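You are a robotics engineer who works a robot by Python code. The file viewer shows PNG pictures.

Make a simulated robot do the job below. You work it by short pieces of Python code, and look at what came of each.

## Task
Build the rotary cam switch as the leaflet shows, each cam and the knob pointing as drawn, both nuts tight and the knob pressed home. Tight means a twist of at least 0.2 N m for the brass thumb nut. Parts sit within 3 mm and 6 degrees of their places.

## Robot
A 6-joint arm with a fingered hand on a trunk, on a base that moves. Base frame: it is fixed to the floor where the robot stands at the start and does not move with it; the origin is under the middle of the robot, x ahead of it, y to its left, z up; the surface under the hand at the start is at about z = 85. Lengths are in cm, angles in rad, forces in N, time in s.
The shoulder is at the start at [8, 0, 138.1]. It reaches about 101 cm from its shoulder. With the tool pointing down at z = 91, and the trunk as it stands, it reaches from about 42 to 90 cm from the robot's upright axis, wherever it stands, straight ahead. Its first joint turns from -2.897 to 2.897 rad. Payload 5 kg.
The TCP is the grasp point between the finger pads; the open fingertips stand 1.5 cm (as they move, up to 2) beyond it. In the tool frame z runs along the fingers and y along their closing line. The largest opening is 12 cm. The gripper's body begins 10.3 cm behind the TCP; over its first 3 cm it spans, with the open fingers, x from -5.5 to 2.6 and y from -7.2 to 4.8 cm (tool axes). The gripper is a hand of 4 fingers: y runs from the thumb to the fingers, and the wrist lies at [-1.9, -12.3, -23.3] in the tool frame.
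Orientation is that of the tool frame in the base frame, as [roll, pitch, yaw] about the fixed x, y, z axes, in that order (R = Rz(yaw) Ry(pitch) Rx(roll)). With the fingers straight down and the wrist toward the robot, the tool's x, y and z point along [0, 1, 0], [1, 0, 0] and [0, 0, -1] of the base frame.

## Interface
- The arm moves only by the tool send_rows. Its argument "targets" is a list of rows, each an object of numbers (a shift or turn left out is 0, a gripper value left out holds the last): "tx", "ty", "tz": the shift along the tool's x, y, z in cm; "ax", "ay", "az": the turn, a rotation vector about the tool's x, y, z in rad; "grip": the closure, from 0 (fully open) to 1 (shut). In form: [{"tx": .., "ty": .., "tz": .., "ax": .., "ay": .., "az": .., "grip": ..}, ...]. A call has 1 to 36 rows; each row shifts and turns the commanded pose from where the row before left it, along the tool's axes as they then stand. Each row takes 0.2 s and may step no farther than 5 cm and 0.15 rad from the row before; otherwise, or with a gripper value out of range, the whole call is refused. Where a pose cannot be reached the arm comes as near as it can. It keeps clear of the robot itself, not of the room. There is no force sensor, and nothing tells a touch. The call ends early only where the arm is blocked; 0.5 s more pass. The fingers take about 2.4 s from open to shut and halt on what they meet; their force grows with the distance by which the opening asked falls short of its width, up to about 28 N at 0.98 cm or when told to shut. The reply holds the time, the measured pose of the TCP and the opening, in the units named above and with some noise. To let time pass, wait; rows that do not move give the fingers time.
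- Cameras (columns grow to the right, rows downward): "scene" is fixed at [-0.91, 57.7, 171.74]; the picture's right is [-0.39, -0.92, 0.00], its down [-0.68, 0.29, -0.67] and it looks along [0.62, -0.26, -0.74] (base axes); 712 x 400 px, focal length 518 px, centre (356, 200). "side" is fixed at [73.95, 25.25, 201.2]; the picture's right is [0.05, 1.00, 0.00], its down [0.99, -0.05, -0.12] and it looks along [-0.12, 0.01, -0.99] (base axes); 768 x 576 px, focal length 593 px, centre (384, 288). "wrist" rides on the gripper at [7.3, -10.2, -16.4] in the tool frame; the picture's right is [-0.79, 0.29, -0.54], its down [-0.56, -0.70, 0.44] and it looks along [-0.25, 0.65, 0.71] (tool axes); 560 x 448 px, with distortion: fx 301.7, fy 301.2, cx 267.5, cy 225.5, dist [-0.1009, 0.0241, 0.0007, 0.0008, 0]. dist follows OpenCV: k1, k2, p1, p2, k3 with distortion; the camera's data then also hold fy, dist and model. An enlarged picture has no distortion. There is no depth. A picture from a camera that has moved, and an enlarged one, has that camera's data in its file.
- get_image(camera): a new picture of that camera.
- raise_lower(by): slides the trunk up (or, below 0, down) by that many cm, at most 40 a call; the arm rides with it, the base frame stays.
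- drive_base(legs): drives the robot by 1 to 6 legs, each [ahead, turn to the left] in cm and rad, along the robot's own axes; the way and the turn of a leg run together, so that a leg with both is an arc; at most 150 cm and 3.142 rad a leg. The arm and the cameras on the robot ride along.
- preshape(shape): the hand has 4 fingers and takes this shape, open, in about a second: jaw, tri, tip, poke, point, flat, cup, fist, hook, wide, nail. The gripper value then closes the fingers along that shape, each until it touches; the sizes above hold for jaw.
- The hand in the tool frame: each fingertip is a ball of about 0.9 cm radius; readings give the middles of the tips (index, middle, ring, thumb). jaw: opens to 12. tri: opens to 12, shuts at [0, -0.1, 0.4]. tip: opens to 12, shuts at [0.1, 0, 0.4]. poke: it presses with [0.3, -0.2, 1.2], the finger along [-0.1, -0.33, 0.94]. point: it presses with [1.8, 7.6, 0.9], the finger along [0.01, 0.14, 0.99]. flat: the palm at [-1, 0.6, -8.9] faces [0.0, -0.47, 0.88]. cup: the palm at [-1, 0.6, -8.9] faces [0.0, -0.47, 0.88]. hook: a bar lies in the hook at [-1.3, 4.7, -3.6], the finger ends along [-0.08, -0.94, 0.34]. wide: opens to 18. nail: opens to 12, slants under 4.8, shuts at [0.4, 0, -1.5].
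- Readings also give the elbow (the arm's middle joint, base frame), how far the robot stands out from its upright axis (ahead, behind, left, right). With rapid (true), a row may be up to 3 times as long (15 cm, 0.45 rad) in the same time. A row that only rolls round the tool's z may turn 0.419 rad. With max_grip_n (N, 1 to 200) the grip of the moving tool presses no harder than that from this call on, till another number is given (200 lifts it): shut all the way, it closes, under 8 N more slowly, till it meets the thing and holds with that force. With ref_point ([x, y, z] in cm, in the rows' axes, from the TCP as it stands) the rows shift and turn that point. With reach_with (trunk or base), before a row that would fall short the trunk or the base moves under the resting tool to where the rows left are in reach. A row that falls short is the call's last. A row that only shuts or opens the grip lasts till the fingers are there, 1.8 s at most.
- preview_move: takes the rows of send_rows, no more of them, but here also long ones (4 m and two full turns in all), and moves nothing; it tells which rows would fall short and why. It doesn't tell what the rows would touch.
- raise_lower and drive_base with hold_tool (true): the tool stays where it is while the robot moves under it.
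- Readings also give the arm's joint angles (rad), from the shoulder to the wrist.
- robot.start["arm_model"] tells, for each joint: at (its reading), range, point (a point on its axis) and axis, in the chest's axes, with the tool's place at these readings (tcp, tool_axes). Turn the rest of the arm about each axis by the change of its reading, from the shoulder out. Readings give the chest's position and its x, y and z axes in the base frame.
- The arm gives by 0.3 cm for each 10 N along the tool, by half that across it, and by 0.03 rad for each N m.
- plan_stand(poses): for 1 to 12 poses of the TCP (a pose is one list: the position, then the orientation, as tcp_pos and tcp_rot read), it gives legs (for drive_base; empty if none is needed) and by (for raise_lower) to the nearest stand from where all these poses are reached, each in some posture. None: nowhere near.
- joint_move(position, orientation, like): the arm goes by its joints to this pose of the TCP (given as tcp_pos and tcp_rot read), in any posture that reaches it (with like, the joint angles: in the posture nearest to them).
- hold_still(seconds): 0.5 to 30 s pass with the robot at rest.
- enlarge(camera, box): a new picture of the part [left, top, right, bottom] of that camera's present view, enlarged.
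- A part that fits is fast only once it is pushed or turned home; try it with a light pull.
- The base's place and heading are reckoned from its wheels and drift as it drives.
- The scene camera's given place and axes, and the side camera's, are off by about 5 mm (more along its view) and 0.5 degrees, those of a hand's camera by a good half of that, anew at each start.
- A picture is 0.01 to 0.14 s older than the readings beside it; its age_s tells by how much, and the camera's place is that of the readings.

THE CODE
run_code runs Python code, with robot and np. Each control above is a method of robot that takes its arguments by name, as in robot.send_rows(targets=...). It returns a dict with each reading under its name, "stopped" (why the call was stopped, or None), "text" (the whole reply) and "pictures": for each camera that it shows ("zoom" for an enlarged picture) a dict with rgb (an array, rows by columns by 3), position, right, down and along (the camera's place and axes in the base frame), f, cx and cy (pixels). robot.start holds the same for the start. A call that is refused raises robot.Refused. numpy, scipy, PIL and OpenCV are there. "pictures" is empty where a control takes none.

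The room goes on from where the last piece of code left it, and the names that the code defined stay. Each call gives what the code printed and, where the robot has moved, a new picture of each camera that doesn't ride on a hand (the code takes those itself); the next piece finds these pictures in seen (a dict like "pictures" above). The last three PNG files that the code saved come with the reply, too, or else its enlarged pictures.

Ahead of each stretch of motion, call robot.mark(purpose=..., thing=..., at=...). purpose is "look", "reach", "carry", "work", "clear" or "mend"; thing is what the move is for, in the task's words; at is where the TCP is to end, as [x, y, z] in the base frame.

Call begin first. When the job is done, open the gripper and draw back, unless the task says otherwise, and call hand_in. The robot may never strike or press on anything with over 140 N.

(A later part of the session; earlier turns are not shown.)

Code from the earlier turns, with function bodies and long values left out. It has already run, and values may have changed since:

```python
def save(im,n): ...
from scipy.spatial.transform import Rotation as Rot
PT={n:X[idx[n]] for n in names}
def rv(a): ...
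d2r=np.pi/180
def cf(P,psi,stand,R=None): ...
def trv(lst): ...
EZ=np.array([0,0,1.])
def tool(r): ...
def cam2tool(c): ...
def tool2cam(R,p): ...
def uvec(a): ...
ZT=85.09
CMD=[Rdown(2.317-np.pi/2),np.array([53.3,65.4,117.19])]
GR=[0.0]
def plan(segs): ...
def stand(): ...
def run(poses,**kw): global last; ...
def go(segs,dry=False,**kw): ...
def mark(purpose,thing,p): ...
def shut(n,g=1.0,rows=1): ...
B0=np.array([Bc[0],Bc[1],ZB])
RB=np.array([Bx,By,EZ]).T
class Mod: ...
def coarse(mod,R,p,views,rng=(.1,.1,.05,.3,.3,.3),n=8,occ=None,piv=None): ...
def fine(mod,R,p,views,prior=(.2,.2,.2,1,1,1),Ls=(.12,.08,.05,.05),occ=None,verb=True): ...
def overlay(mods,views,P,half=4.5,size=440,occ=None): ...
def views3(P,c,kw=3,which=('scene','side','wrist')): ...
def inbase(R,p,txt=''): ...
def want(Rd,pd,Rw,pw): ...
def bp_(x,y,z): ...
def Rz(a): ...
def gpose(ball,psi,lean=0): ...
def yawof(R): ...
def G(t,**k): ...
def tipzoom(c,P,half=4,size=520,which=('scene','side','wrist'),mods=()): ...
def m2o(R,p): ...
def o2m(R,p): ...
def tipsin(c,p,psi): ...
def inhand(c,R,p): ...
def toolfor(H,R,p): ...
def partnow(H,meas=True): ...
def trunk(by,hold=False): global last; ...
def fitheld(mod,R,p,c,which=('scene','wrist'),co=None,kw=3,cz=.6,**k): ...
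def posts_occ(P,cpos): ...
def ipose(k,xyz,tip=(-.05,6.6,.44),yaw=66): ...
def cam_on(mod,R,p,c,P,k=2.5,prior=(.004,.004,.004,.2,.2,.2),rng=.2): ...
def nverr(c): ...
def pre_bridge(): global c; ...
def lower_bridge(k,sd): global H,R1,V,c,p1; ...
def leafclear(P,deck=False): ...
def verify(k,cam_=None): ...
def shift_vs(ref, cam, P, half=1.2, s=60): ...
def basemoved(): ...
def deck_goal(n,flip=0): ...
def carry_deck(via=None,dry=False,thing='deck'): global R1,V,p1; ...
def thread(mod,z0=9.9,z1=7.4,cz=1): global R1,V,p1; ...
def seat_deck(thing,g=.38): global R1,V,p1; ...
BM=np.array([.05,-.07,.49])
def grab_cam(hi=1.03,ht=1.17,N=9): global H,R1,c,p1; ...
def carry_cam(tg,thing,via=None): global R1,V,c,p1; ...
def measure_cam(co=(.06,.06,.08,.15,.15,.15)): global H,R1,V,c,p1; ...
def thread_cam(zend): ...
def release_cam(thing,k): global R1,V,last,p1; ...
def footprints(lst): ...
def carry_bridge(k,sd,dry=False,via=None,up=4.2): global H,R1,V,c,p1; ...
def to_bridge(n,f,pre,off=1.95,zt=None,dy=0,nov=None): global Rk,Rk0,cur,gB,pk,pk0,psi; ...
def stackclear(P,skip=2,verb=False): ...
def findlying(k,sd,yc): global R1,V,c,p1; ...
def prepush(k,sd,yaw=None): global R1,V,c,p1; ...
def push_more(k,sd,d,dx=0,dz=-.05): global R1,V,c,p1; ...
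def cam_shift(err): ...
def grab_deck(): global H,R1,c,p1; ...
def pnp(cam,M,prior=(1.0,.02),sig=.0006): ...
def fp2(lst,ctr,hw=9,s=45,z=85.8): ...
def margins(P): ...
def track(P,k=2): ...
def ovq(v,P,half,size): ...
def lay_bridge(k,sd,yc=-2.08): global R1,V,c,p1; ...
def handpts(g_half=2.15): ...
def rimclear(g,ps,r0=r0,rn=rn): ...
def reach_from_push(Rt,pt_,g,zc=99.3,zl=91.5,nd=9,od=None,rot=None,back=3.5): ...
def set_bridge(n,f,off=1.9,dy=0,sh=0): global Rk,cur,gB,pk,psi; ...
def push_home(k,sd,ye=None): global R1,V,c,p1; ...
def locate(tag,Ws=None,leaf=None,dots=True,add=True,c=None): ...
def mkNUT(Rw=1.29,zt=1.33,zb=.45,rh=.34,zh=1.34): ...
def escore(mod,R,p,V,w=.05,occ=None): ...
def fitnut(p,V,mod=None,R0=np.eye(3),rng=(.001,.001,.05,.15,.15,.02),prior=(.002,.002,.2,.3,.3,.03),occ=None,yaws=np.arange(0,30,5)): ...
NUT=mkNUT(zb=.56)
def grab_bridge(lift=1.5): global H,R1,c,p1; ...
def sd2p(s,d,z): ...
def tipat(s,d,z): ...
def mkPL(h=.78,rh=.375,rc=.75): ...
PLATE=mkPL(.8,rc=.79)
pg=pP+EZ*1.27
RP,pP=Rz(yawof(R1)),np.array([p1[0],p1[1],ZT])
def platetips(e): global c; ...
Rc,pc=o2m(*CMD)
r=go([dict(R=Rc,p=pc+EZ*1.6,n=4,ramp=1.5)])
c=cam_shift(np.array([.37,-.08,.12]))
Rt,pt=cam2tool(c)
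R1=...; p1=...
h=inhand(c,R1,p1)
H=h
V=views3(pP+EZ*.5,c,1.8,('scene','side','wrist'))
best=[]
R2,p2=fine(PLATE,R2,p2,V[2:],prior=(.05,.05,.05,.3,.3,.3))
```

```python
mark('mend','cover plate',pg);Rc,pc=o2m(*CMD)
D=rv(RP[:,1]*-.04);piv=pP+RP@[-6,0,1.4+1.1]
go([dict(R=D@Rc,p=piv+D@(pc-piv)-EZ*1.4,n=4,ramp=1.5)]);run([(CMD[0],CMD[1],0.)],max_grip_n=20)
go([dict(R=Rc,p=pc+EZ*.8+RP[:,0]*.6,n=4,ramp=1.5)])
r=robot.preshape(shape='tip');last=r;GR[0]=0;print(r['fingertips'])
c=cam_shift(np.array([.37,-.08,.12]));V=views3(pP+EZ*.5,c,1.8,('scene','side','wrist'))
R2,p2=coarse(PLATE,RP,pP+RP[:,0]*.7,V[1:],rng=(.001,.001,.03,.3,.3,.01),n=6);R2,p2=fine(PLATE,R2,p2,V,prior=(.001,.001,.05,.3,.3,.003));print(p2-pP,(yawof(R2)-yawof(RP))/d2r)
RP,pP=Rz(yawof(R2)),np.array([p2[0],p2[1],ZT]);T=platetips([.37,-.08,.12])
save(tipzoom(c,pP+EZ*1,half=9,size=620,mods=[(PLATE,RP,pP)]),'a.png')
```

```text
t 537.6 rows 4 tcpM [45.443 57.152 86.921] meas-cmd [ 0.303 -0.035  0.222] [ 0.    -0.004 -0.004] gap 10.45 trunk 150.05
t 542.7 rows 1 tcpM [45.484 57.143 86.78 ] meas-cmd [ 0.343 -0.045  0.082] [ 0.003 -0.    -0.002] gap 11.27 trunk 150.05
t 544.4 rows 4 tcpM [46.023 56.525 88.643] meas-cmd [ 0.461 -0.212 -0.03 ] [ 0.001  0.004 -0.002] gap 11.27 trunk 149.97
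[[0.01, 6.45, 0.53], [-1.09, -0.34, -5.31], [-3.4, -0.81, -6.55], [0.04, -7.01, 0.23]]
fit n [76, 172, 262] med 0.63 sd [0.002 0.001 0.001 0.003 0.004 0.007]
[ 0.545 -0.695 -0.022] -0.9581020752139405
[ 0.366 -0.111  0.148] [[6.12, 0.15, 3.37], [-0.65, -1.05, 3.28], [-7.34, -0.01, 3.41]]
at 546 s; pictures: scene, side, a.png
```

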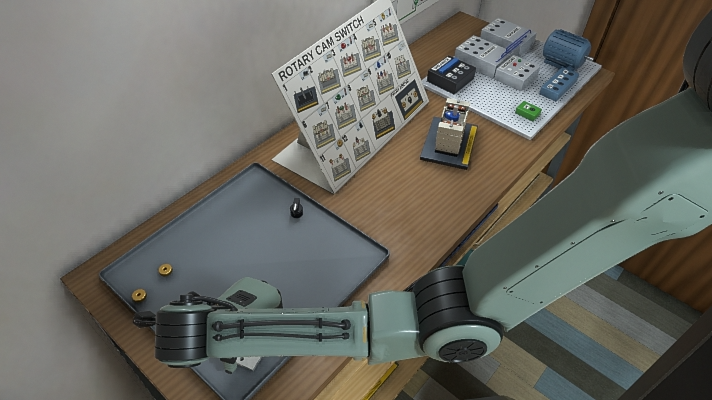

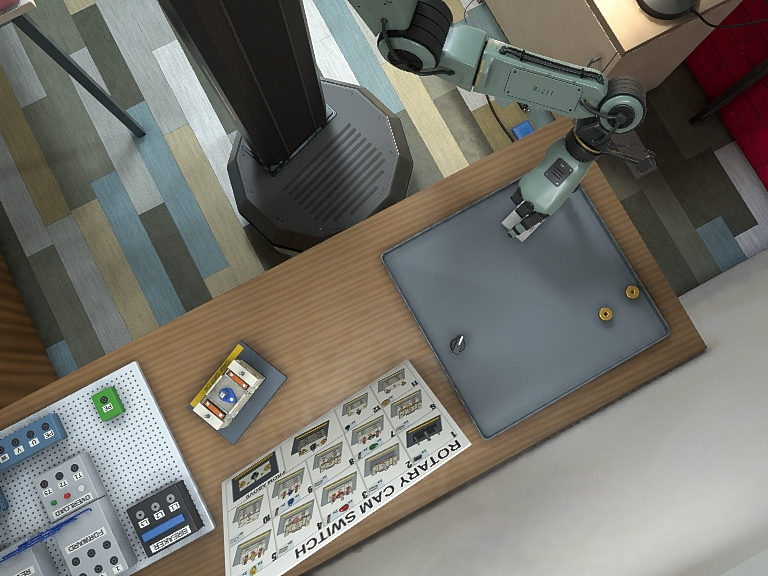

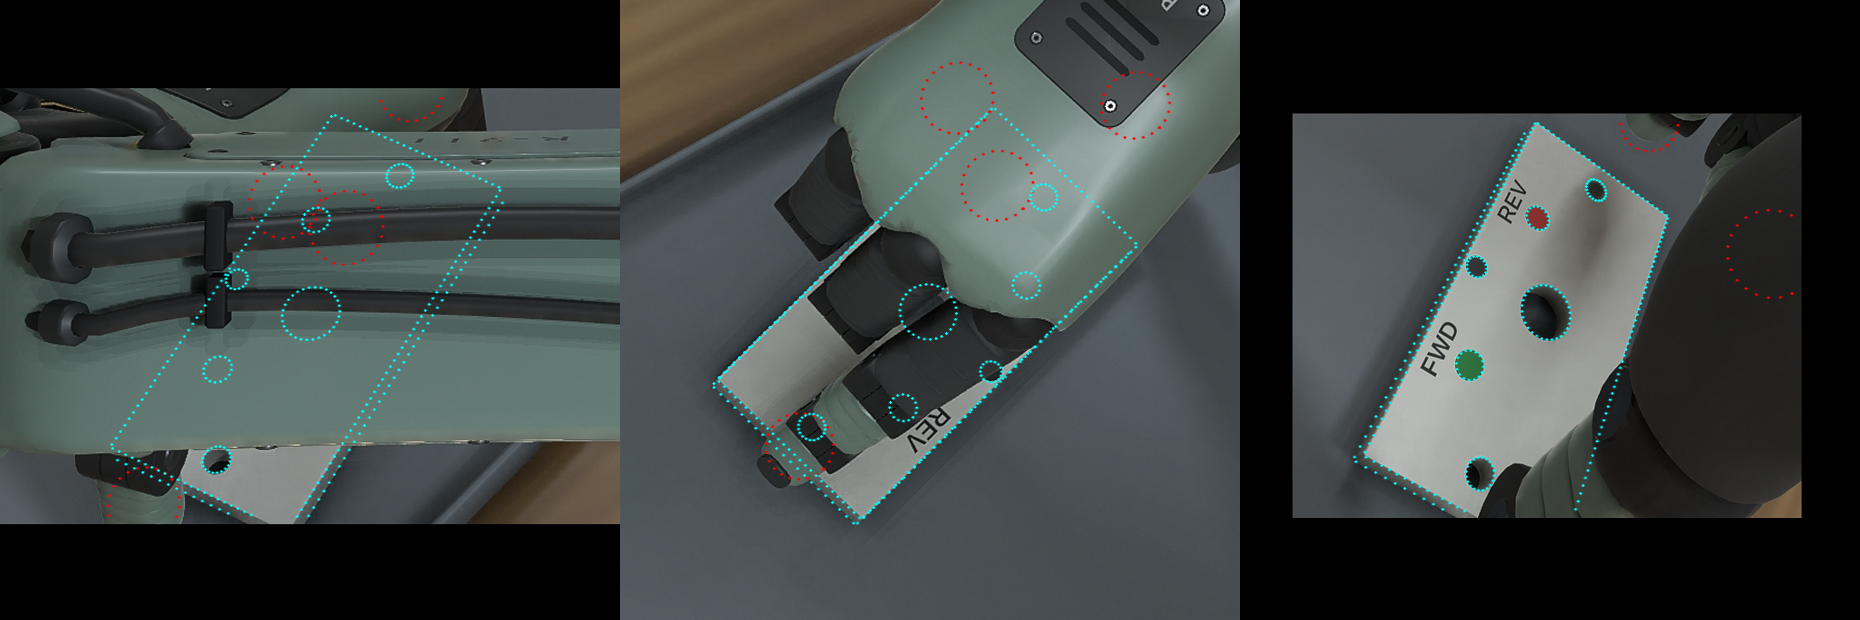

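```python
def platetips(e,ti=(0,6.78,.38),tt=(.03,-6.98,.22)):
    global c
    c=cam_on(PLATE,RP,pP,cam_shift(np.array(e)),pP+EZ*.5,k=1.8,rng=.15,prior=(.01,.01,.01,.2,.2,.2));Rt,pt=cam2tool(c)
    T=(np.array([ti,tt])@Rt.T+pt-pP)@RP;print(nverr(c),T.round(2).tolist(),'read',((np.array(last['fingertips'])[[0,3]]@Rt.T+pt-pP)@RP).round(2).tolist());return T
T=platetips([.37,-.1,.12]);Rc,pc=o2m(*CMD)
f_,t_=T;a=((t_[2]-f_[2])-.13)/(f_[0]-t_[0]);D=rv(RP[:,1]*-a);yw=-np.arctan2(f_[1]-t_[1],f_[0]-t_[0]);D=Rz(yw)@D;print(a,yw)
m_=(f_+t_)/2;piv=pP+RP@m_;d=RP@(np.array([.0,0,.8])-m_);print(d)
mark('reach','cover plate',pc+d)
go([dict(R=D@Rc,p=piv+D@(pc-piv)+d*[1,1,0]+EZ*d[2]*.35,n=3,ramp=1),dict(R=D@Rc,p=piv+D@(pc-piv)+d,n=4,ov=1,ramp=1.5)])
T=platetips([.35,-.1,.25])
save(tipzoom(c,pP+EZ*1,half=9,size=620,mods=[(PLATE,RP,pP)],which=('side','wrist')),'a.png')
```

```text
[ 0.363 -0.112  0.147] [[6.45, 0.14, 3.44], [-7.31, -0.02, 3.41]] read [[6.12, 0.14, 3.29], [-7.34, -0.01, 3.4]]
-0.011540746307878184 -0.011848233500044653
[ 0.244 -0.358 -2.629]
t 547.5 rows 6 tcpM [46.277 56.364 86.178] meas-cmd [ 0.473 -0.018  0.131] [0.006 0.    0.002] gap 11.01 trunk 150.14
[ 0.408 -0.104  0.245] [[6.9, 0.06, 0.81], [-6.86, 0.03, 1.0]] read [[6.94, 0.02, 0.85], [-6.89, 0.04, 0.99]]
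at 550 s; pictures: scene, side, a.png
```

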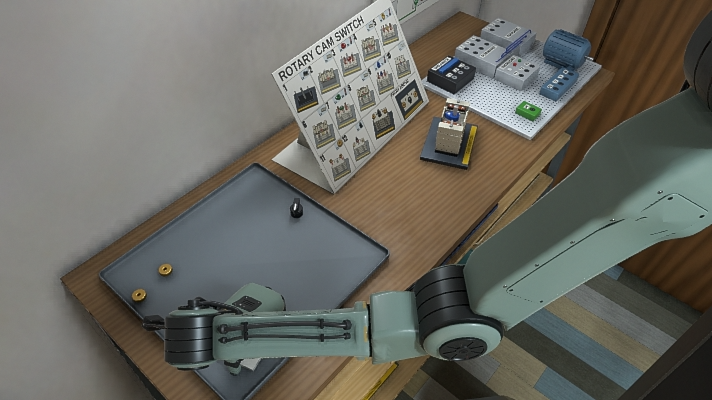

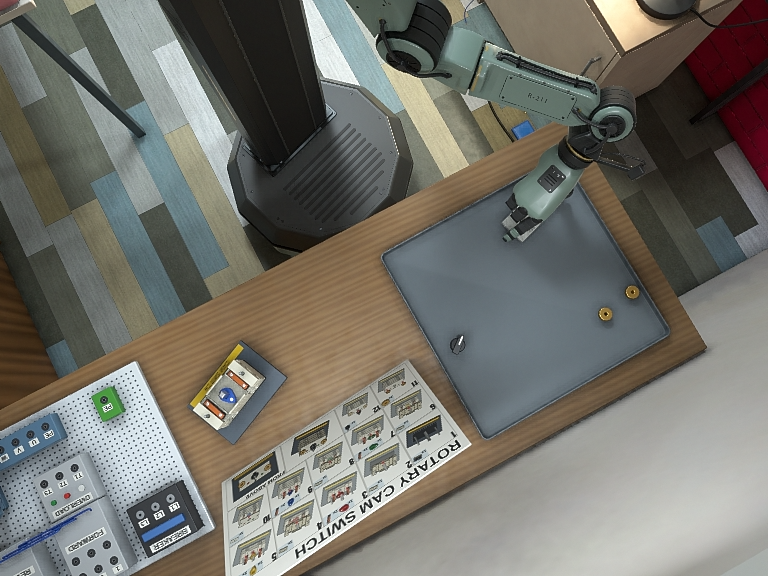

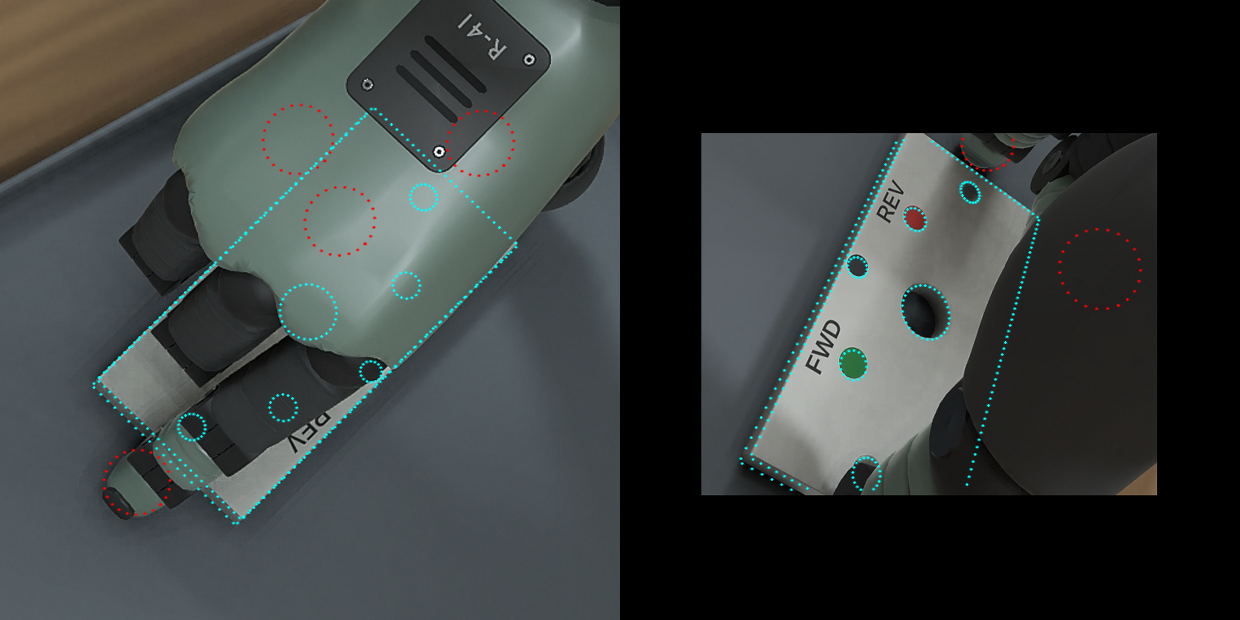

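```python
Rc,pc=o2m(*CMD);go([dict(R=Rc,p=pc-EZ*.08,n=1)])
r=shut(12,rows=6);print(r['fingertips']);T=platetips([.4,-.1,.28]);H=inhand(c,RP,pP)
if r['finger_gap']<10.9:
    mark('carry','cover plate',bp_(0,0,8.4))
    Rc,pc=o2m(*CMD);r=go([dict(R=Rc,p=pc+EZ*1.6,n=4,ramp=1.5)]);print(r['fingertips'])
    c=cam_shift(np.array([.39,-.1,.12]));Rt,pt=cam2tool(c)
    R1,p1,V=fitheld(PLATE,Rt@H[0],pt+Rt@H[1],c,which=('wrist',),kw=1.8,cz=.5,co=(.03,.03,.02,.1,.1,.2),prior=(.03,.03,.05,.2,.2,.2))
    h=inhand(c,R1,p1);print(p1-pP,'slip',h[1]-H[1],Rot.from_matrix(H[0].T@h[0]).as_rotvec()/d2r);H=h
    save(overlay([(PLATE,R1,p1)],V,p1+EZ*.5,8,560),'a.png')
else:save(tipzoom(c,pP+EZ*1,half=9,size=620,mods=[(PLATE,RP,pP)],which=('side','wrist')),'a.png')
```

```text
t 552.5 rows 1 tcpM [46.226 56.383 86.168] meas-cmd [0.423 0.002 0.201] [0.007 0.004 0.002] gap 11.19 trunk 150.14
t 554.6 rows 6 tcpM [46.057 56.33  86.278] meas-cmd [ 0.253 -0.048  0.311] [0.009 0.002 0.002] gap 10.43 trunk 150.14
[[0.01, 6.24, 0.55], [-1.09, -0.5, -6.81], [-3.26, -0.71, -7.51], [0.02, -6.36, 0.35]]
[ 0.335 -0.025  0.432] [[6.79, 0.04, 0.89], [-6.97, 0.05, 1.13]] read [[6.25, 0.05, 0.73], [-6.35, 0.04, 0.99]]
t 555.7 rows 4 tcpM [46.208 56.219 87.6  ] meas-cmd [ 0.402 -0.161  0.034] [ 0.003 -0.001  0.001] gap 10.4 trunk 150.14
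[[0.1, 6.29, 0.46], [-1.07, -0.3, -7.0], [-3.29, -0.49, -7.83], [0.02, -6.36, 0.35]]
fit n [241] med 0.27 sd [0.004 0.005 0.001 0.01  0.025 0.037]
[ 0.107 -0.101  1.259] slip [0.029 0.035 0.029] [ 1.336 -0.14   0.261]
at 556 s; pictures: scene, side, a.png
```

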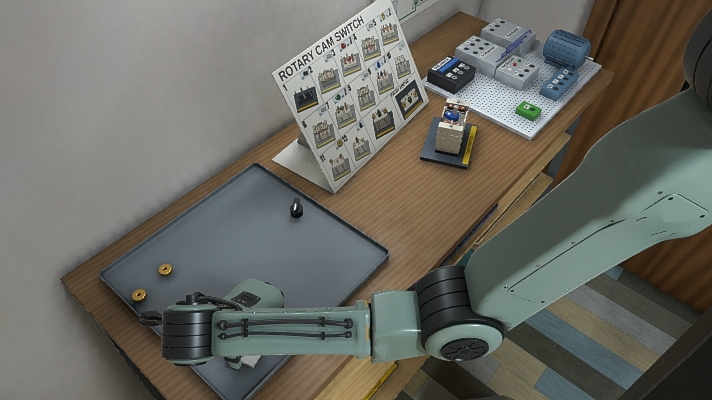

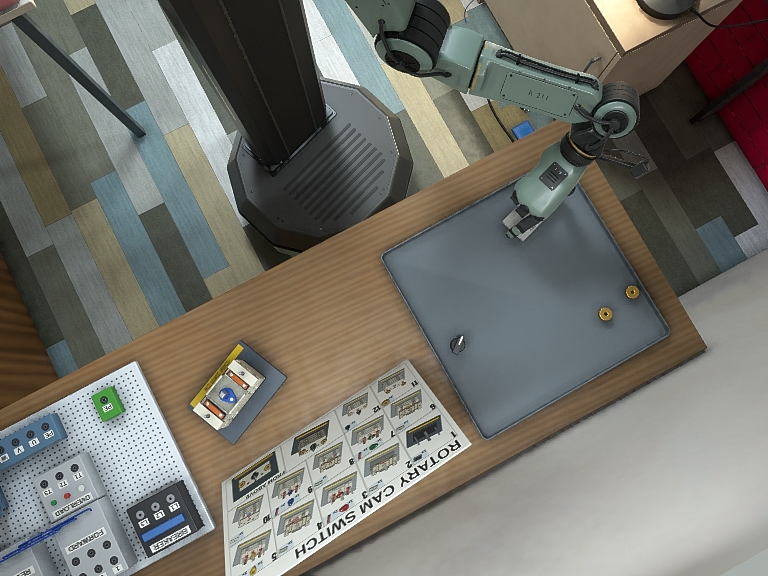

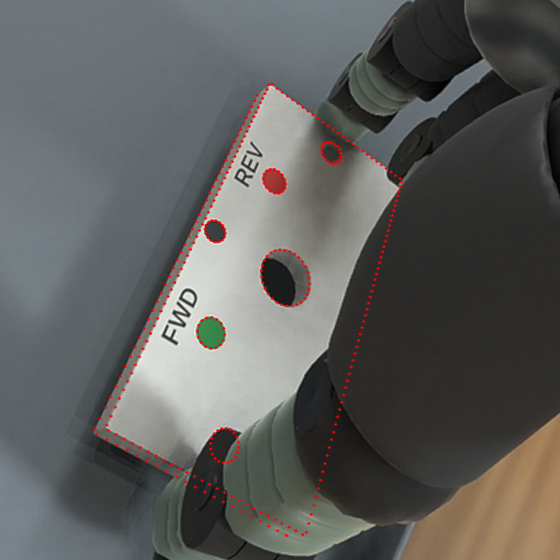

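```python
r=robot.hold_still(seconds=2);last=r;print(r['fingertips'],r['finger_gap'])
R1,p1,V=fitheld(PLATE,R1,p1,c,which=('wrist',),kw=1.8,cz=.5,co=(.03,.03,.02,.1,.1,.2),prior=(.03,.03,.05,.2,.2,.2))
h=inhand(c,R1,p1);print('slip',h[1]-H[1],Rot.from_matrix(H[0].T@h[0]).as_rotvec()/d2r);H=h;print(H[1],Rot.from_matrix(H[0]).as_euler('xyz')/d2r)
th=toolfor(H,RB,bp_(0,0,10.45));th=(th[0],th[1]-np.array([.15,-.17,0]));Rc,pc=o2m(*CMD)
segs=[dict(R=Rc,p=pc+EZ*1.5,n=3,ramp=1.5),dict(R=th[0],p=[th[1][0],th[1][1],pc[2]+1.5],ov=2,ramp=5,v=3.6)]
n=len(plan([dict(segs[1],ov=0)]));segs+=[dict(R=th[0],p=th[1]+EZ*.3,ov=n-6,n=n-12),G(th,n=4,ov=3)]
P=go(segs,dry=True);print('leaf',leafclear(P,True),[(RB.T@(o2m(R,p)[1]+R@H[1]-B0)).round(1).tolist() for R,p,g in P],margins(P))
save(overlay([(PLATE,R1,p1)],V,p1+EZ*.5,8,400),'a.png')
```

```text
[[-0.06, 6.38, 0.42], [-1.07, -0.3, -7.0], [-3.29, -0.49, -7.83], [0.06, -6.17, 0.32]] 10.41
fit n [232] med 0.29 sd [0.004 0.005 0.001 0.008 0.022 0.033]
slip [ 0.011  0.088 -0.077] [-0.217  0.472 -0.55 ]
[0.006 0.117 1.261] [-179.221   -0.046   90.366]
rows 26 margin,elbow (np.float64(0.11003117796657969), np.float64(109.94313586468621)) max step 3.675246481642074 0.006602186326415092
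leaf 7.9 [[-63.1, 23.1, -0.4], [-62.8, 23.0, 0.4], [-61.8, 22.7, 0.7], [-60.2, 22.0, 0.7], [-57.8, 21.2, 0.7], [-54.9, 20.1, 0.7], [-51.5, 18.9, 0.7], [-48.2, 17.7, 0.9], [-44.9, 16.4, 1.6], [-41.6, 15.2, 2.6], [-38.3, 14.0, 3.6], [-35.0, 12.8, 4.7], [-31.7, 11.6, 5.7], [-28.4, 10.4, 6.8], [-25.1, 9.1, 7.9], [-21.7, 7.9, 8.9], [-18.4, 6.7, 9.9], [-15.1, 5.5, 10.5], [-11.8, 4.3, 10.8], [-8.5, 3.1, 10.8], [-5.5, 2.0, 10.8], [-3.2, 1.1, 10.8], [-1.5, 0.5, 10.7], [-0.6, 0.1, 10.6], [-0.2, 0.0, 10.5], [-0.2, 0.0, 10.5]] [0.14, 0.12, 0.11, 0.11, 0.12, 0.14, 0.17, 0.2, 0.22, 0.24, 0.27, 0.29, 0.32, 0.34, 0.37, 0.39, 0.41, 0.44, 0.47, 0.52, 0.55, 0.58, 0.61, 0.62, 0.63, 0.63]
at 558 s; pictures: scene, side, a.png
```

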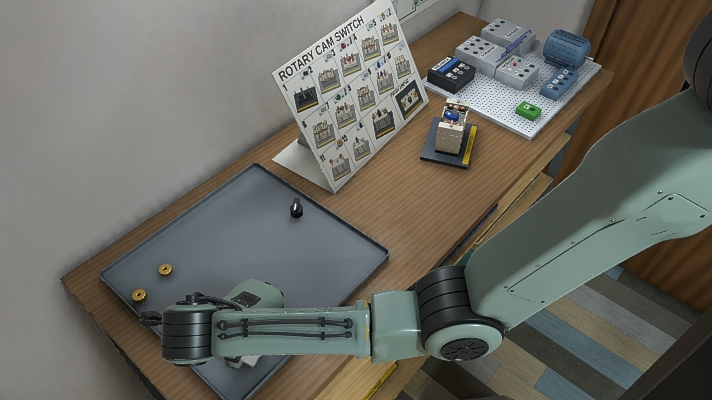

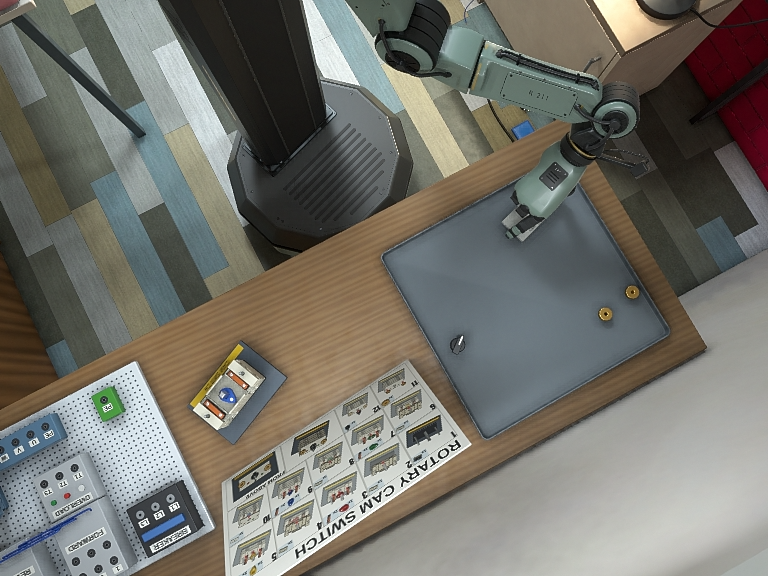

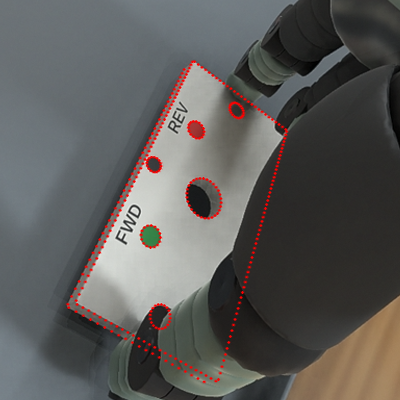

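```python
mark('carry','cover plate',th[1]-EZ*3.25);r=go(segs);print(r['fingertips']);R1,p1=partnow(H,True)
def measure_plate(R,p,rng=(.03,.03,.02,.15,.15,.15)):
    global R1,p1,V,c,H
    Vs=views3(p+EZ*.5,None,3,('scene','side'))
    R,p=coarse(PLATE,R,p,Vs,rng=rng,n=6,occ=posts_occ);R1,p1=fine(PLATE,R,p,Vs,prior=(.05,.05,.05,.3,.3,.3),occ=posts_occ);V=Vs
    q,a=inbase(R1,p1,'plate');save(overlay([(PLATE,R1,p1)],V,p1+EZ*.3,7,520,occ=posts_occ),'a.png');return q,a
q,a=measure_plate(R1,p1)
```

```text
t 563.2 rows 26 tcpM [78.364 -2.542 98.637] meas-cmd [ 0.215 -0.201 -0.144] [ 0.     0.003 -0.005] gap 10.41 trunk 150.14
[[-0.06, 6.38, 0.42], [-1.07, -0.3, -7.0], [-3.29, -0.49, -7.83], [-0.02, -6.05, 0.25]]
fit n [221, 175] med 0.46 sd [0.002 0.002 0.001 0.004 0.004 0.008]
plate in base frame: pos [ 0.059 -0.035 10.46 ] rpy deg [ 0.13  0.58 -0.39]
at 563 s; pictures: scene, side, a.png
```

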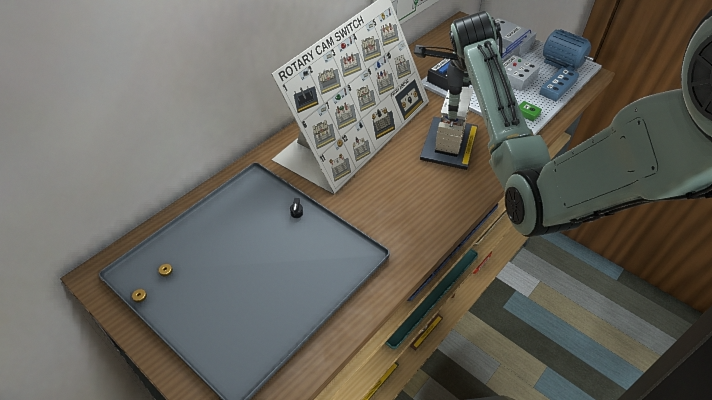

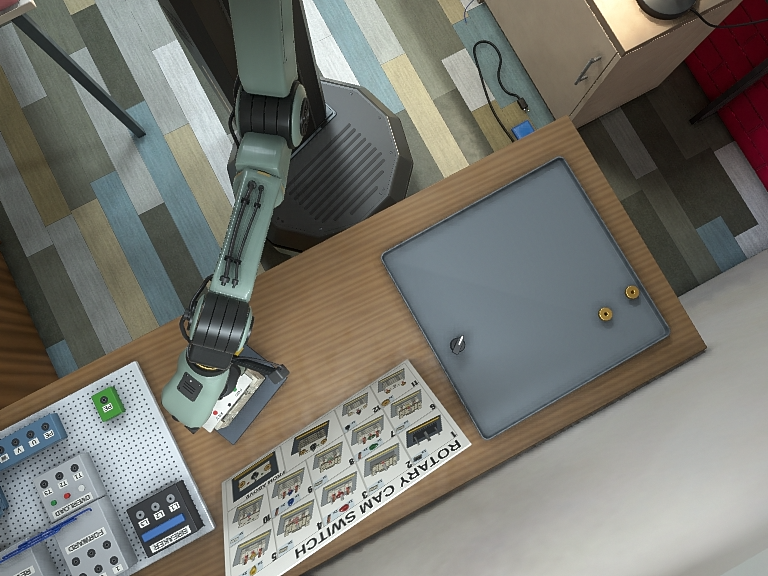

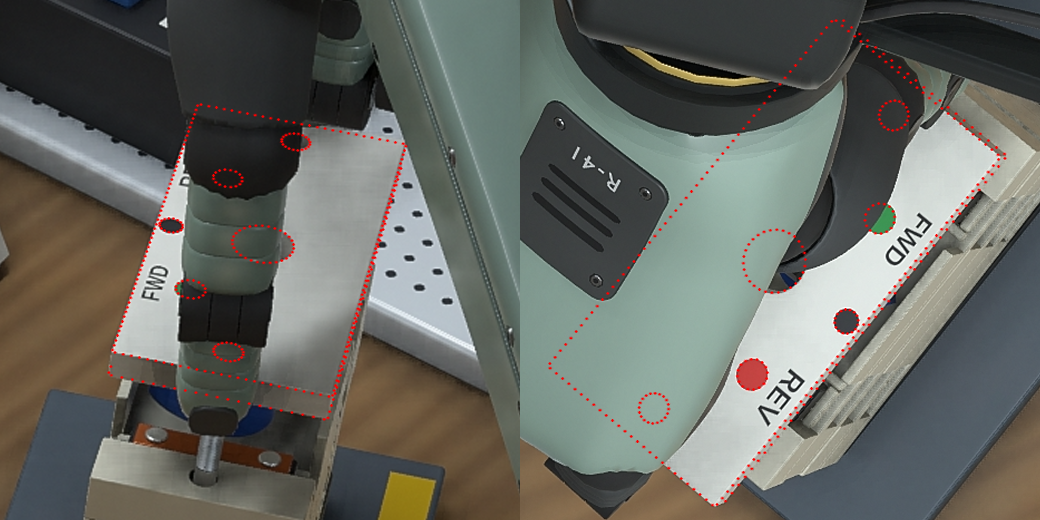

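```python
go([dict(**want(R1,p1,RB,bp_(0,0,9.9)),n=3)]);q,a=measure_plate(RB,bp_(0,0,9.9),(.02,.02,.02,.1,.1,.1))
if np.hypot(*q[:2])<.13 and np.abs(a).max()<1.5:
    go([dict(**want(R1,p1,RB,bp_(0,0,9.3)),n=2),dict(**want(R1,p1,RB,bp_(0,0,8.3)),n=4,ramp=1)]);q,a=measure_plate(RB,bp_(0,0,8.3),(.04,.04,.02,.1,.1,.3));print(last['fingertips'])
```

```text
t 564.1 rows 3 tcpM [78.412 -2.42  98.267] meas-cmd [ 0.296 -0.154  0.05 ] [ 0.007  0.002 -0.002] gap 10.41 trunk 150.14
fit n [234, 169] med 0.4 sd [0.002 0.002 0.001 0.004 0.004 0.007]
plate in base frame: pos [-0.021  0.008  9.933] rpy deg [ 0.22 -0.    0.12]
t 565.8 rows 6 tcpM [78.394 -2.467 96.513] meas-cmd [ 0.262 -0.184 -0.07 ] [ 0.002 -0.    -0.003] gap 10.41 trunk 150.14
fit n [219, 161] med 0.37 sd [0.003 0.002 0.001 0.004 0.005 0.011]
plate in base frame: pos [ 0.013 -0.02   8.208] rpy deg [-0.02  0.2   0.04]
[[-0.06, 6.38, 0.42], [-1.07, -0.3, -7.0], [-3.29, -0.49, -7.83], [-0.02, -6.05, 0.25]]
at 566 s; pictures: scene, side, a.png
```

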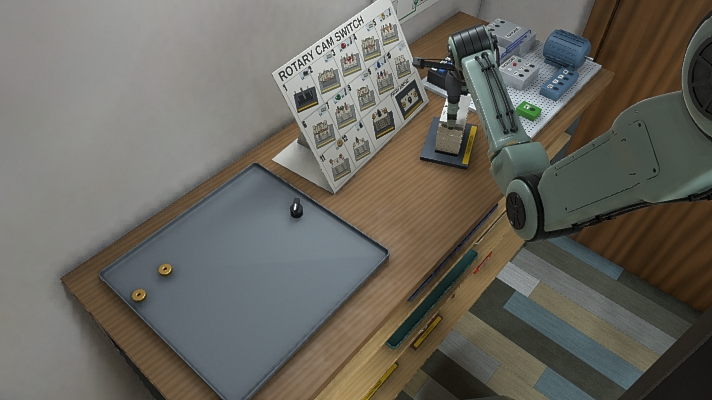

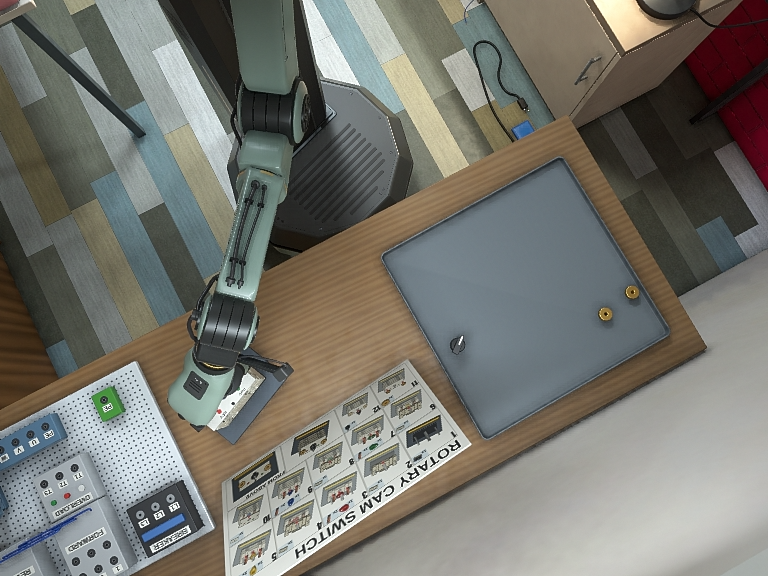

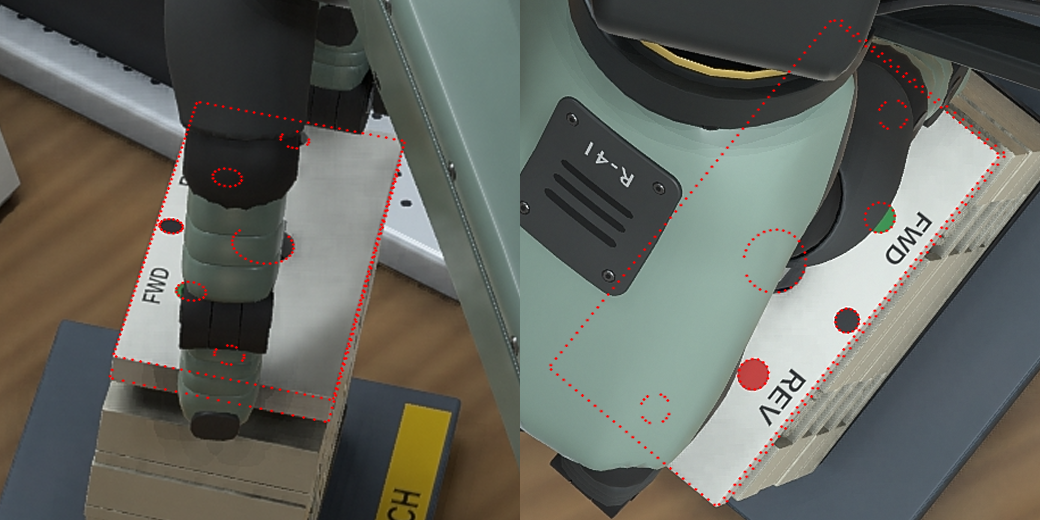

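```python
go([dict(**want(R1,p1,RB,bp_(0,0,7.4)),n=3,ramp=1)])
Rc,pc=o2m(*CMD);mark('clear','cover plate',[*pc[:2],99.3]);run([(CMD[0],CMD[1],0.)],max_grip_n=20);print(last['fingertips'])
go([dict(R=Rc,p=[pc[0],pc[1],99.3],v=2,ramp=2)])
q,a=measure_plate(RB,bp_(0,0,7.2),(.02,.02,.02,.1,.1,.2));PL=(R1,p1)
```

```text
t 566.8 rows 3 tcpM [78.382 -2.335 95.802] meas-cmd [ 0.252 -0.078  0.028] [ 0.    -0.002 -0.   ] gap 10.41 trunk 150.14
t 568.5 rows 1 tcpM [78.402 -2.335 95.792] meas-cmd [ 0.272 -0.078  0.018] [ 0.    -0.002 -0.   ] gap 12.01 trunk 150.14
[[-0.05, 6.91, 0.32], [-1.07, -0.43, -5.66], [-3.26, -0.77, -6.67], [-0.04, -7.03, 0.22]]
t 569.6 rows 4 tcpM [78.522 -2.421 99.279] meas-cmd [ 0.39  -0.166 -0.021] [ 0.001 -0.003 -0.   ] gap 12.01 trunk 150.14
fit n [231, 181] med 0.36 sd [0.002 0.002 0.001 0.004 0.004 0.008]
plate in base frame: pos [0.037 0.076 7.252] rpy deg [ 0.38 -0.03  0.11]
at 570 s; pictures: scene, side, a.png
```

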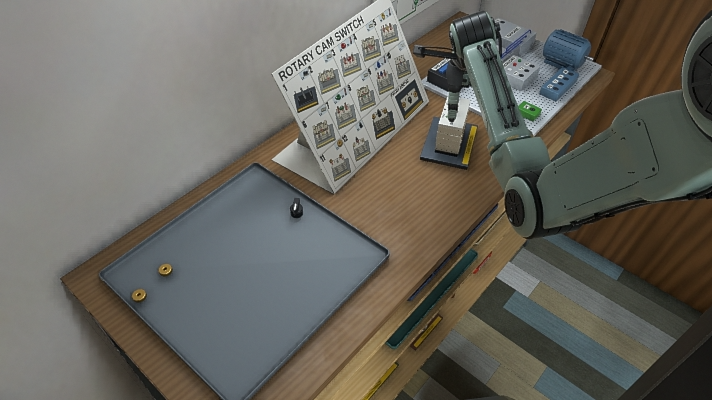

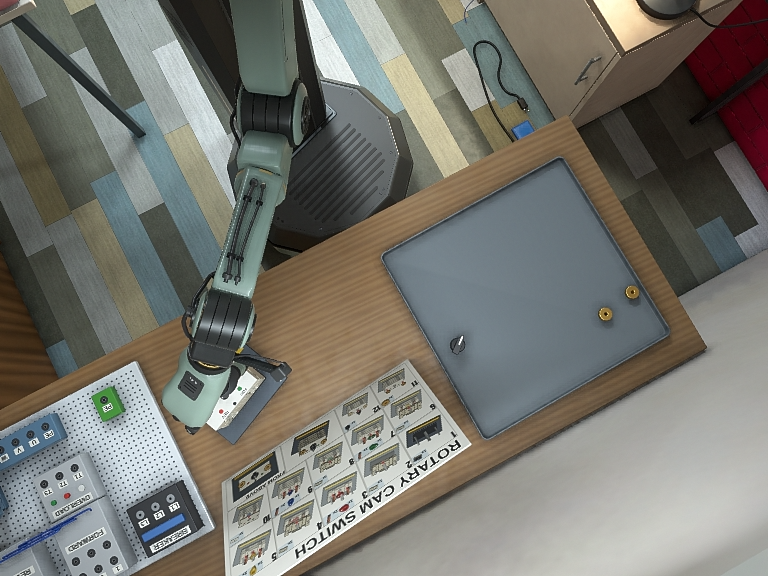

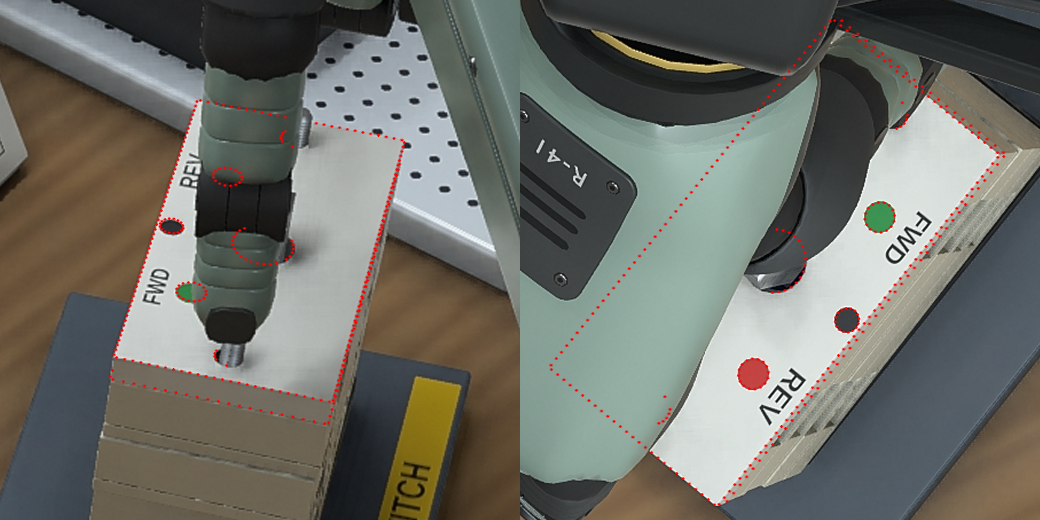

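```python
NP={};ims=[]
for n,xy in(('nut1',(66.9,68.8)),('nut2',PT['nut2'][:2])):
    p=np.array([*xy,ZT]);V=views3(p+EZ,None,3,('scene','side'))
    R2,p2=fitnut(p,V,rng=(.001,.001,.05,.3,.3,.01),prior=(.002,.002,.2,.3,.3,.1));NP[n]=(Rz(yawof(R2)),np.array([p2[0],p2[1],ZT]));print(n,p2,yawof(R2)/d2r)
    ims.append(overlay([(NUT,R2,p2)],V,p2+EZ,2,360))
save(np.hstack(ims),'a.png')
st=stand()
for n in NP:
    for ps in yawof(NP[n][0])/d2r%30+np.array([0,30,60]):
        t=gpose(NP[n][1]+EZ*1.15,ps*d2r);print(n,round(ps),[round(float(cf(m2o(*t)[1],0,(*st[:3],z),m2o(*t)[0])['q4']),2) if 'q4' in cf(m2o(*t)[1],0,(*st[:3],z),m2o(*t)[0]) else None for z in(142,144,146,148)])
print(BM)
```

```text
fit n [97, 97] med 0.48 sd [0.008 0.002 0.014 0.005 0.01  0.008]
nut1 [66.893 68.904 85.113] 18.973312854817607
fit n [98, 98] med 0.52 sd [0.003 0.002 0.013 0.005 0.005 0.008]
nut2 [62.899 74.531 85.114] 15.737450793739525
nut1 19 [0.91, 0.84, 0.75, 0.64]
nut1 49 [0.95, 0.88, 0.8, 0.69]
nut1 79 [0.69, 0.58, 0.41, None]
nut2 16 [0.7, 0.59, 0.43, None]
nut2 46 [0.85, 0.76, 0.66, 0.52]
nut2 76 [0.64, 0.51, None, None]
[ 0.05 -0.07  0.49]
at 570 s; pictures: a.png
```

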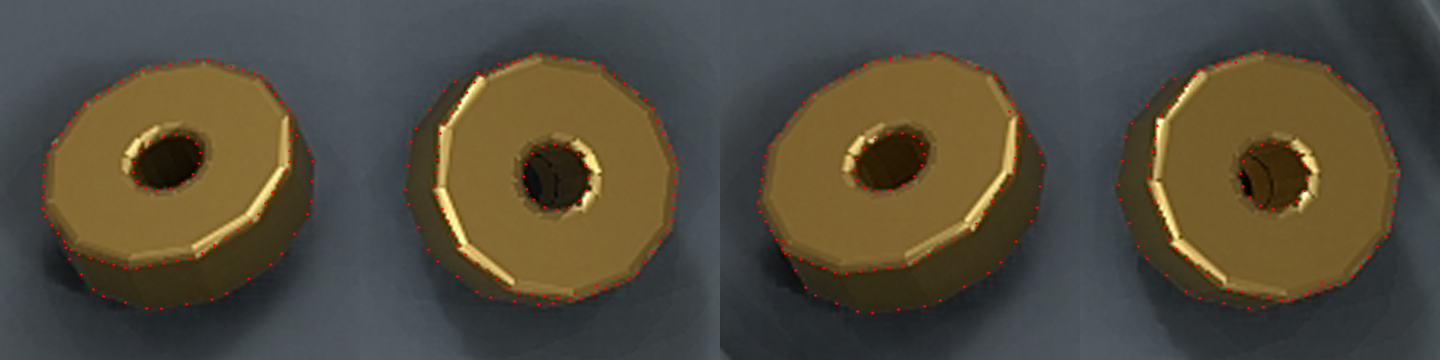

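```python
cur='nut1';Rk,pk=NP[cur];psi=49*d2r;ball=pk+EZ*1.15;t=gpose(ball+EZ*7.1,psi);Rc,pc=o2m(*CMD)
Rv=rv(Rot.from_matrix(t[0]@Rc.T).as_rotvec()*.5)@Rc
segs=[dict(R=Rv,p=[68,33,pc[2]],g=.65,ramp=4,v=4.2),dict(R=t[0],p=[*t[1][:2],pc[2]],ramp=4,v=4.2,ov=4),G(t,ov=9,n=9)]
P=go(segs,dry=True);print(leafclear(P),stackclear(P,0),min(margins(P)))
if leafclear(P)>2.5 and min(margins(P))>0:
    mark('reach','brass thumb nut',gpose(ball,psi)[1]);go(segs,max_grip_n=20);trunk(-5.1)
    e=tool(last)[1]-CMD[1];c=cam_shift(e)
    NUT2=Mod([NUT.E,np.c_[(NUT.E[:,:3]@NP['nut2'][0].T+NP['nut2'][1]-pk)@Rk,NUT.E[:,3:]@NP['nut2'][0].T@Rk][NUT.E[:,2]>1]],NUT.boxes)
    c=cam_on(NUT2,Rk,pk,c,(pk+NP['nut2'][1])/2+EZ,k=2.2,prior=(.003,.003,.006,.2,.2,.1),rng=.15);print(nverr(c),last['fingertips']);tipsin(c,pk,psi)
    save(tipzoom(c,pk+EZ*3,half=6,size=640,mods=[(NUT2,Rk,pk)],which=('scene','wrist')),'a.png')
```

```text
rows 22 margin,elbow (np.float64(0.5679852310558331), np.float64(110.66825143677406)) max step 4.072975535718445 0.08668748190957405
6.4 1.9 0.57
t 574.5 rows 22 tcpM [67.199 68.673 93.828] meas-cmd [ 0.218 -0.253 -0.001] [-0.003  0.005 -0.001] gap 4.24 trunk 150.14
t 575.6 trunk [10.1, 8.24, 144.97] meas-cmd [ 0.318 -0.143  0.069] [-0.003  0.003 -0.004] None
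[ 0.352 -0.184  0.162] [[0.1, 2.89, 0.44], [-1.06, -0.45, -5.48], [-3.35, -0.81, -6.51], [0.0, -3.11, 0.23]]
tips rel [-0.327  3.056  3.314 -0.423 -2.941  3.605]
at 576 s; pictures: scene, side, a.png
```

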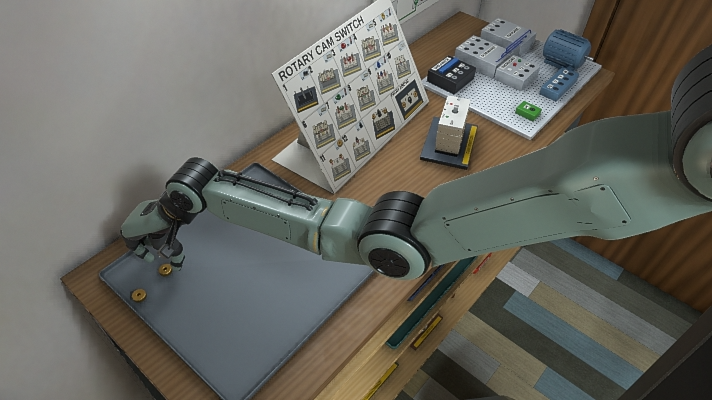

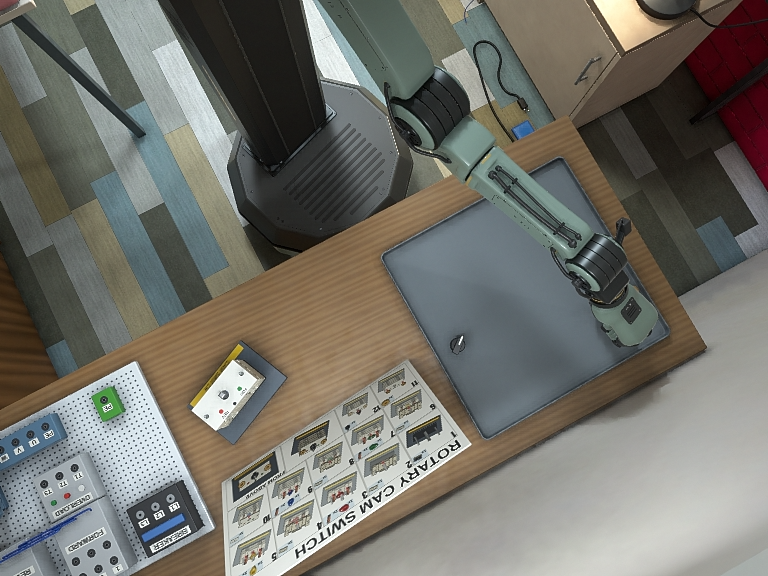

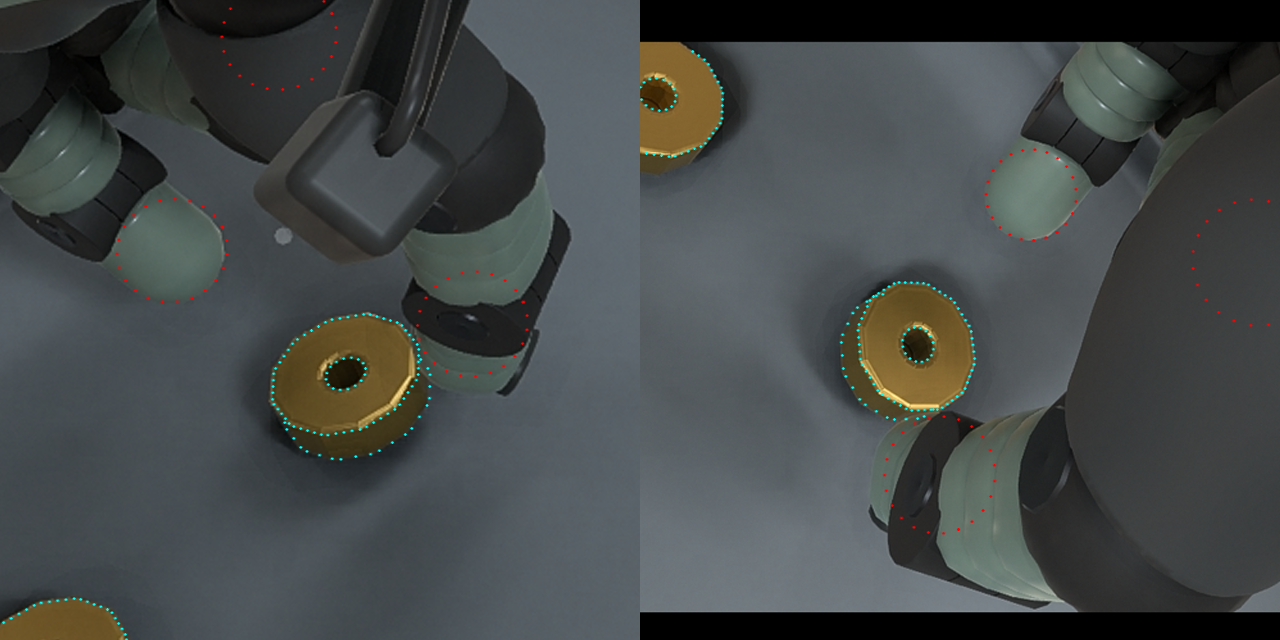

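```python
Pq=pk+EZ*3;Vq=views3(Pq,c,3,('scene','wrist'));Q=[ovq(v,Pq,6,640) for v in Vq];Rt,pt=cam2tool(c)
for nm,a,b in(('thumb',(470,322),(280,482)),('index',(57,230),(408,103))):
    X,e=trv([(Vq[0].cam,Q[0],*a),(Vq[1].cam,Q[1],*b)]);print(nm,Rt.T@(X-pt),e)
def grab_nut(hi=1.08,ht=1.2,N=10):
    global c,H,R1,p1,V
    err=nverr(c);Dv=cam2tool(c)[0]@o2m(*CMD)[0].T
    t=tipsin(c,pk,psi);Rc,pc=o2m(*CMD);mid_=t.mean(0)
    d=-uvec(psi+np.pi/2)*(mid_[0]+.04)-uvec(psi)*(mid_[1]-.15)+EZ*((hi+ht)/2-mid_[2])
    go([dict(R=Rc,p=pc+d,v=1.0,ramp=2)])
    r=shut(N,rows=3);print(r['fingertips'])
    if r['finger_gap']>2.45:r=shut(N,rows=4)
    Rc,pc=o2m(*CMD);r=go([dict(R=Rc,p=pc+EZ*1.6,n=3,ramp=1)]);print(r['fingertips'])
    Rc,pc=o2m(*CMD);c=tool2cam(Dv@Rc,pc+err-EZ*.1);V=views3(pk+EZ*2.4,c,5,('wrist','scene'))
    R1,p1=coarse(NUT,Rk,pk+EZ*1.5,V,rng=(.04,.04,.08,.12,.12,.1),n=6);R1,p1=fine(NUT,R1,p1,V,prior=(.05,.05,.1,.2,.2,.2))
    H=inhand(c,R1,p1);print(p1-pk,Rot.from_matrix(Rk.T@R1).as_rotvec()/d2r,'H',H[1])
    save(overlay([(NUT,R1,p1)],V,p1+EZ*.8,2.8,450),'a.png')
grab_nut()
```

```text
thumb [ 0.958 -4.115 -1.477] [2.041 2.327]
index [ 0.709  4.576 -0.224] [0.6   0.514]
tips rel [-0.327  3.056  3.314 -0.423 -2.941  3.605]
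t 577.1 rows 5 tcpM [67.146 69.099 86.595] meas-cmd [ 0.357 -0.13   0.195] [ 0.001  0.002 -0.002] gap 4.27 trunk 144.98
t 579.4 rows 3 tcpM [67.255 69.171 86.625] meas-cmd [ 0.467 -0.06   0.225] [ 0.004 -0.002 -0.005] gap 2.03 trunk 144.98
[[0.12, 2.0, 0.48], [-1.02, -0.38, -6.6], [-3.37, -0.73, -7.42], [0.06, -1.85, 0.23]]
t 580.5 rows 3 tcpM [67.135 69.105 88.168] meas-cmd [ 0.346 -0.124  0.168] [-0.001  0.005 -0.004] gap 2.06 trunk 144.97
[[0.15, 1.93, 0.47], [-1.03, -0.25, -6.91], [-3.27, -0.5, -7.78], [0.02, -1.82, 0.28]]
fit n [61, 55] med 0.48 sd [0.012 0.006 0.018 0.031 0.018 0.038]
[-0.027  0.16   1.569] [-1.533  2.84  -3.878] H [ 0.199 -0.142  1.409]
at 580 s; pictures: scene, side, a.png
```

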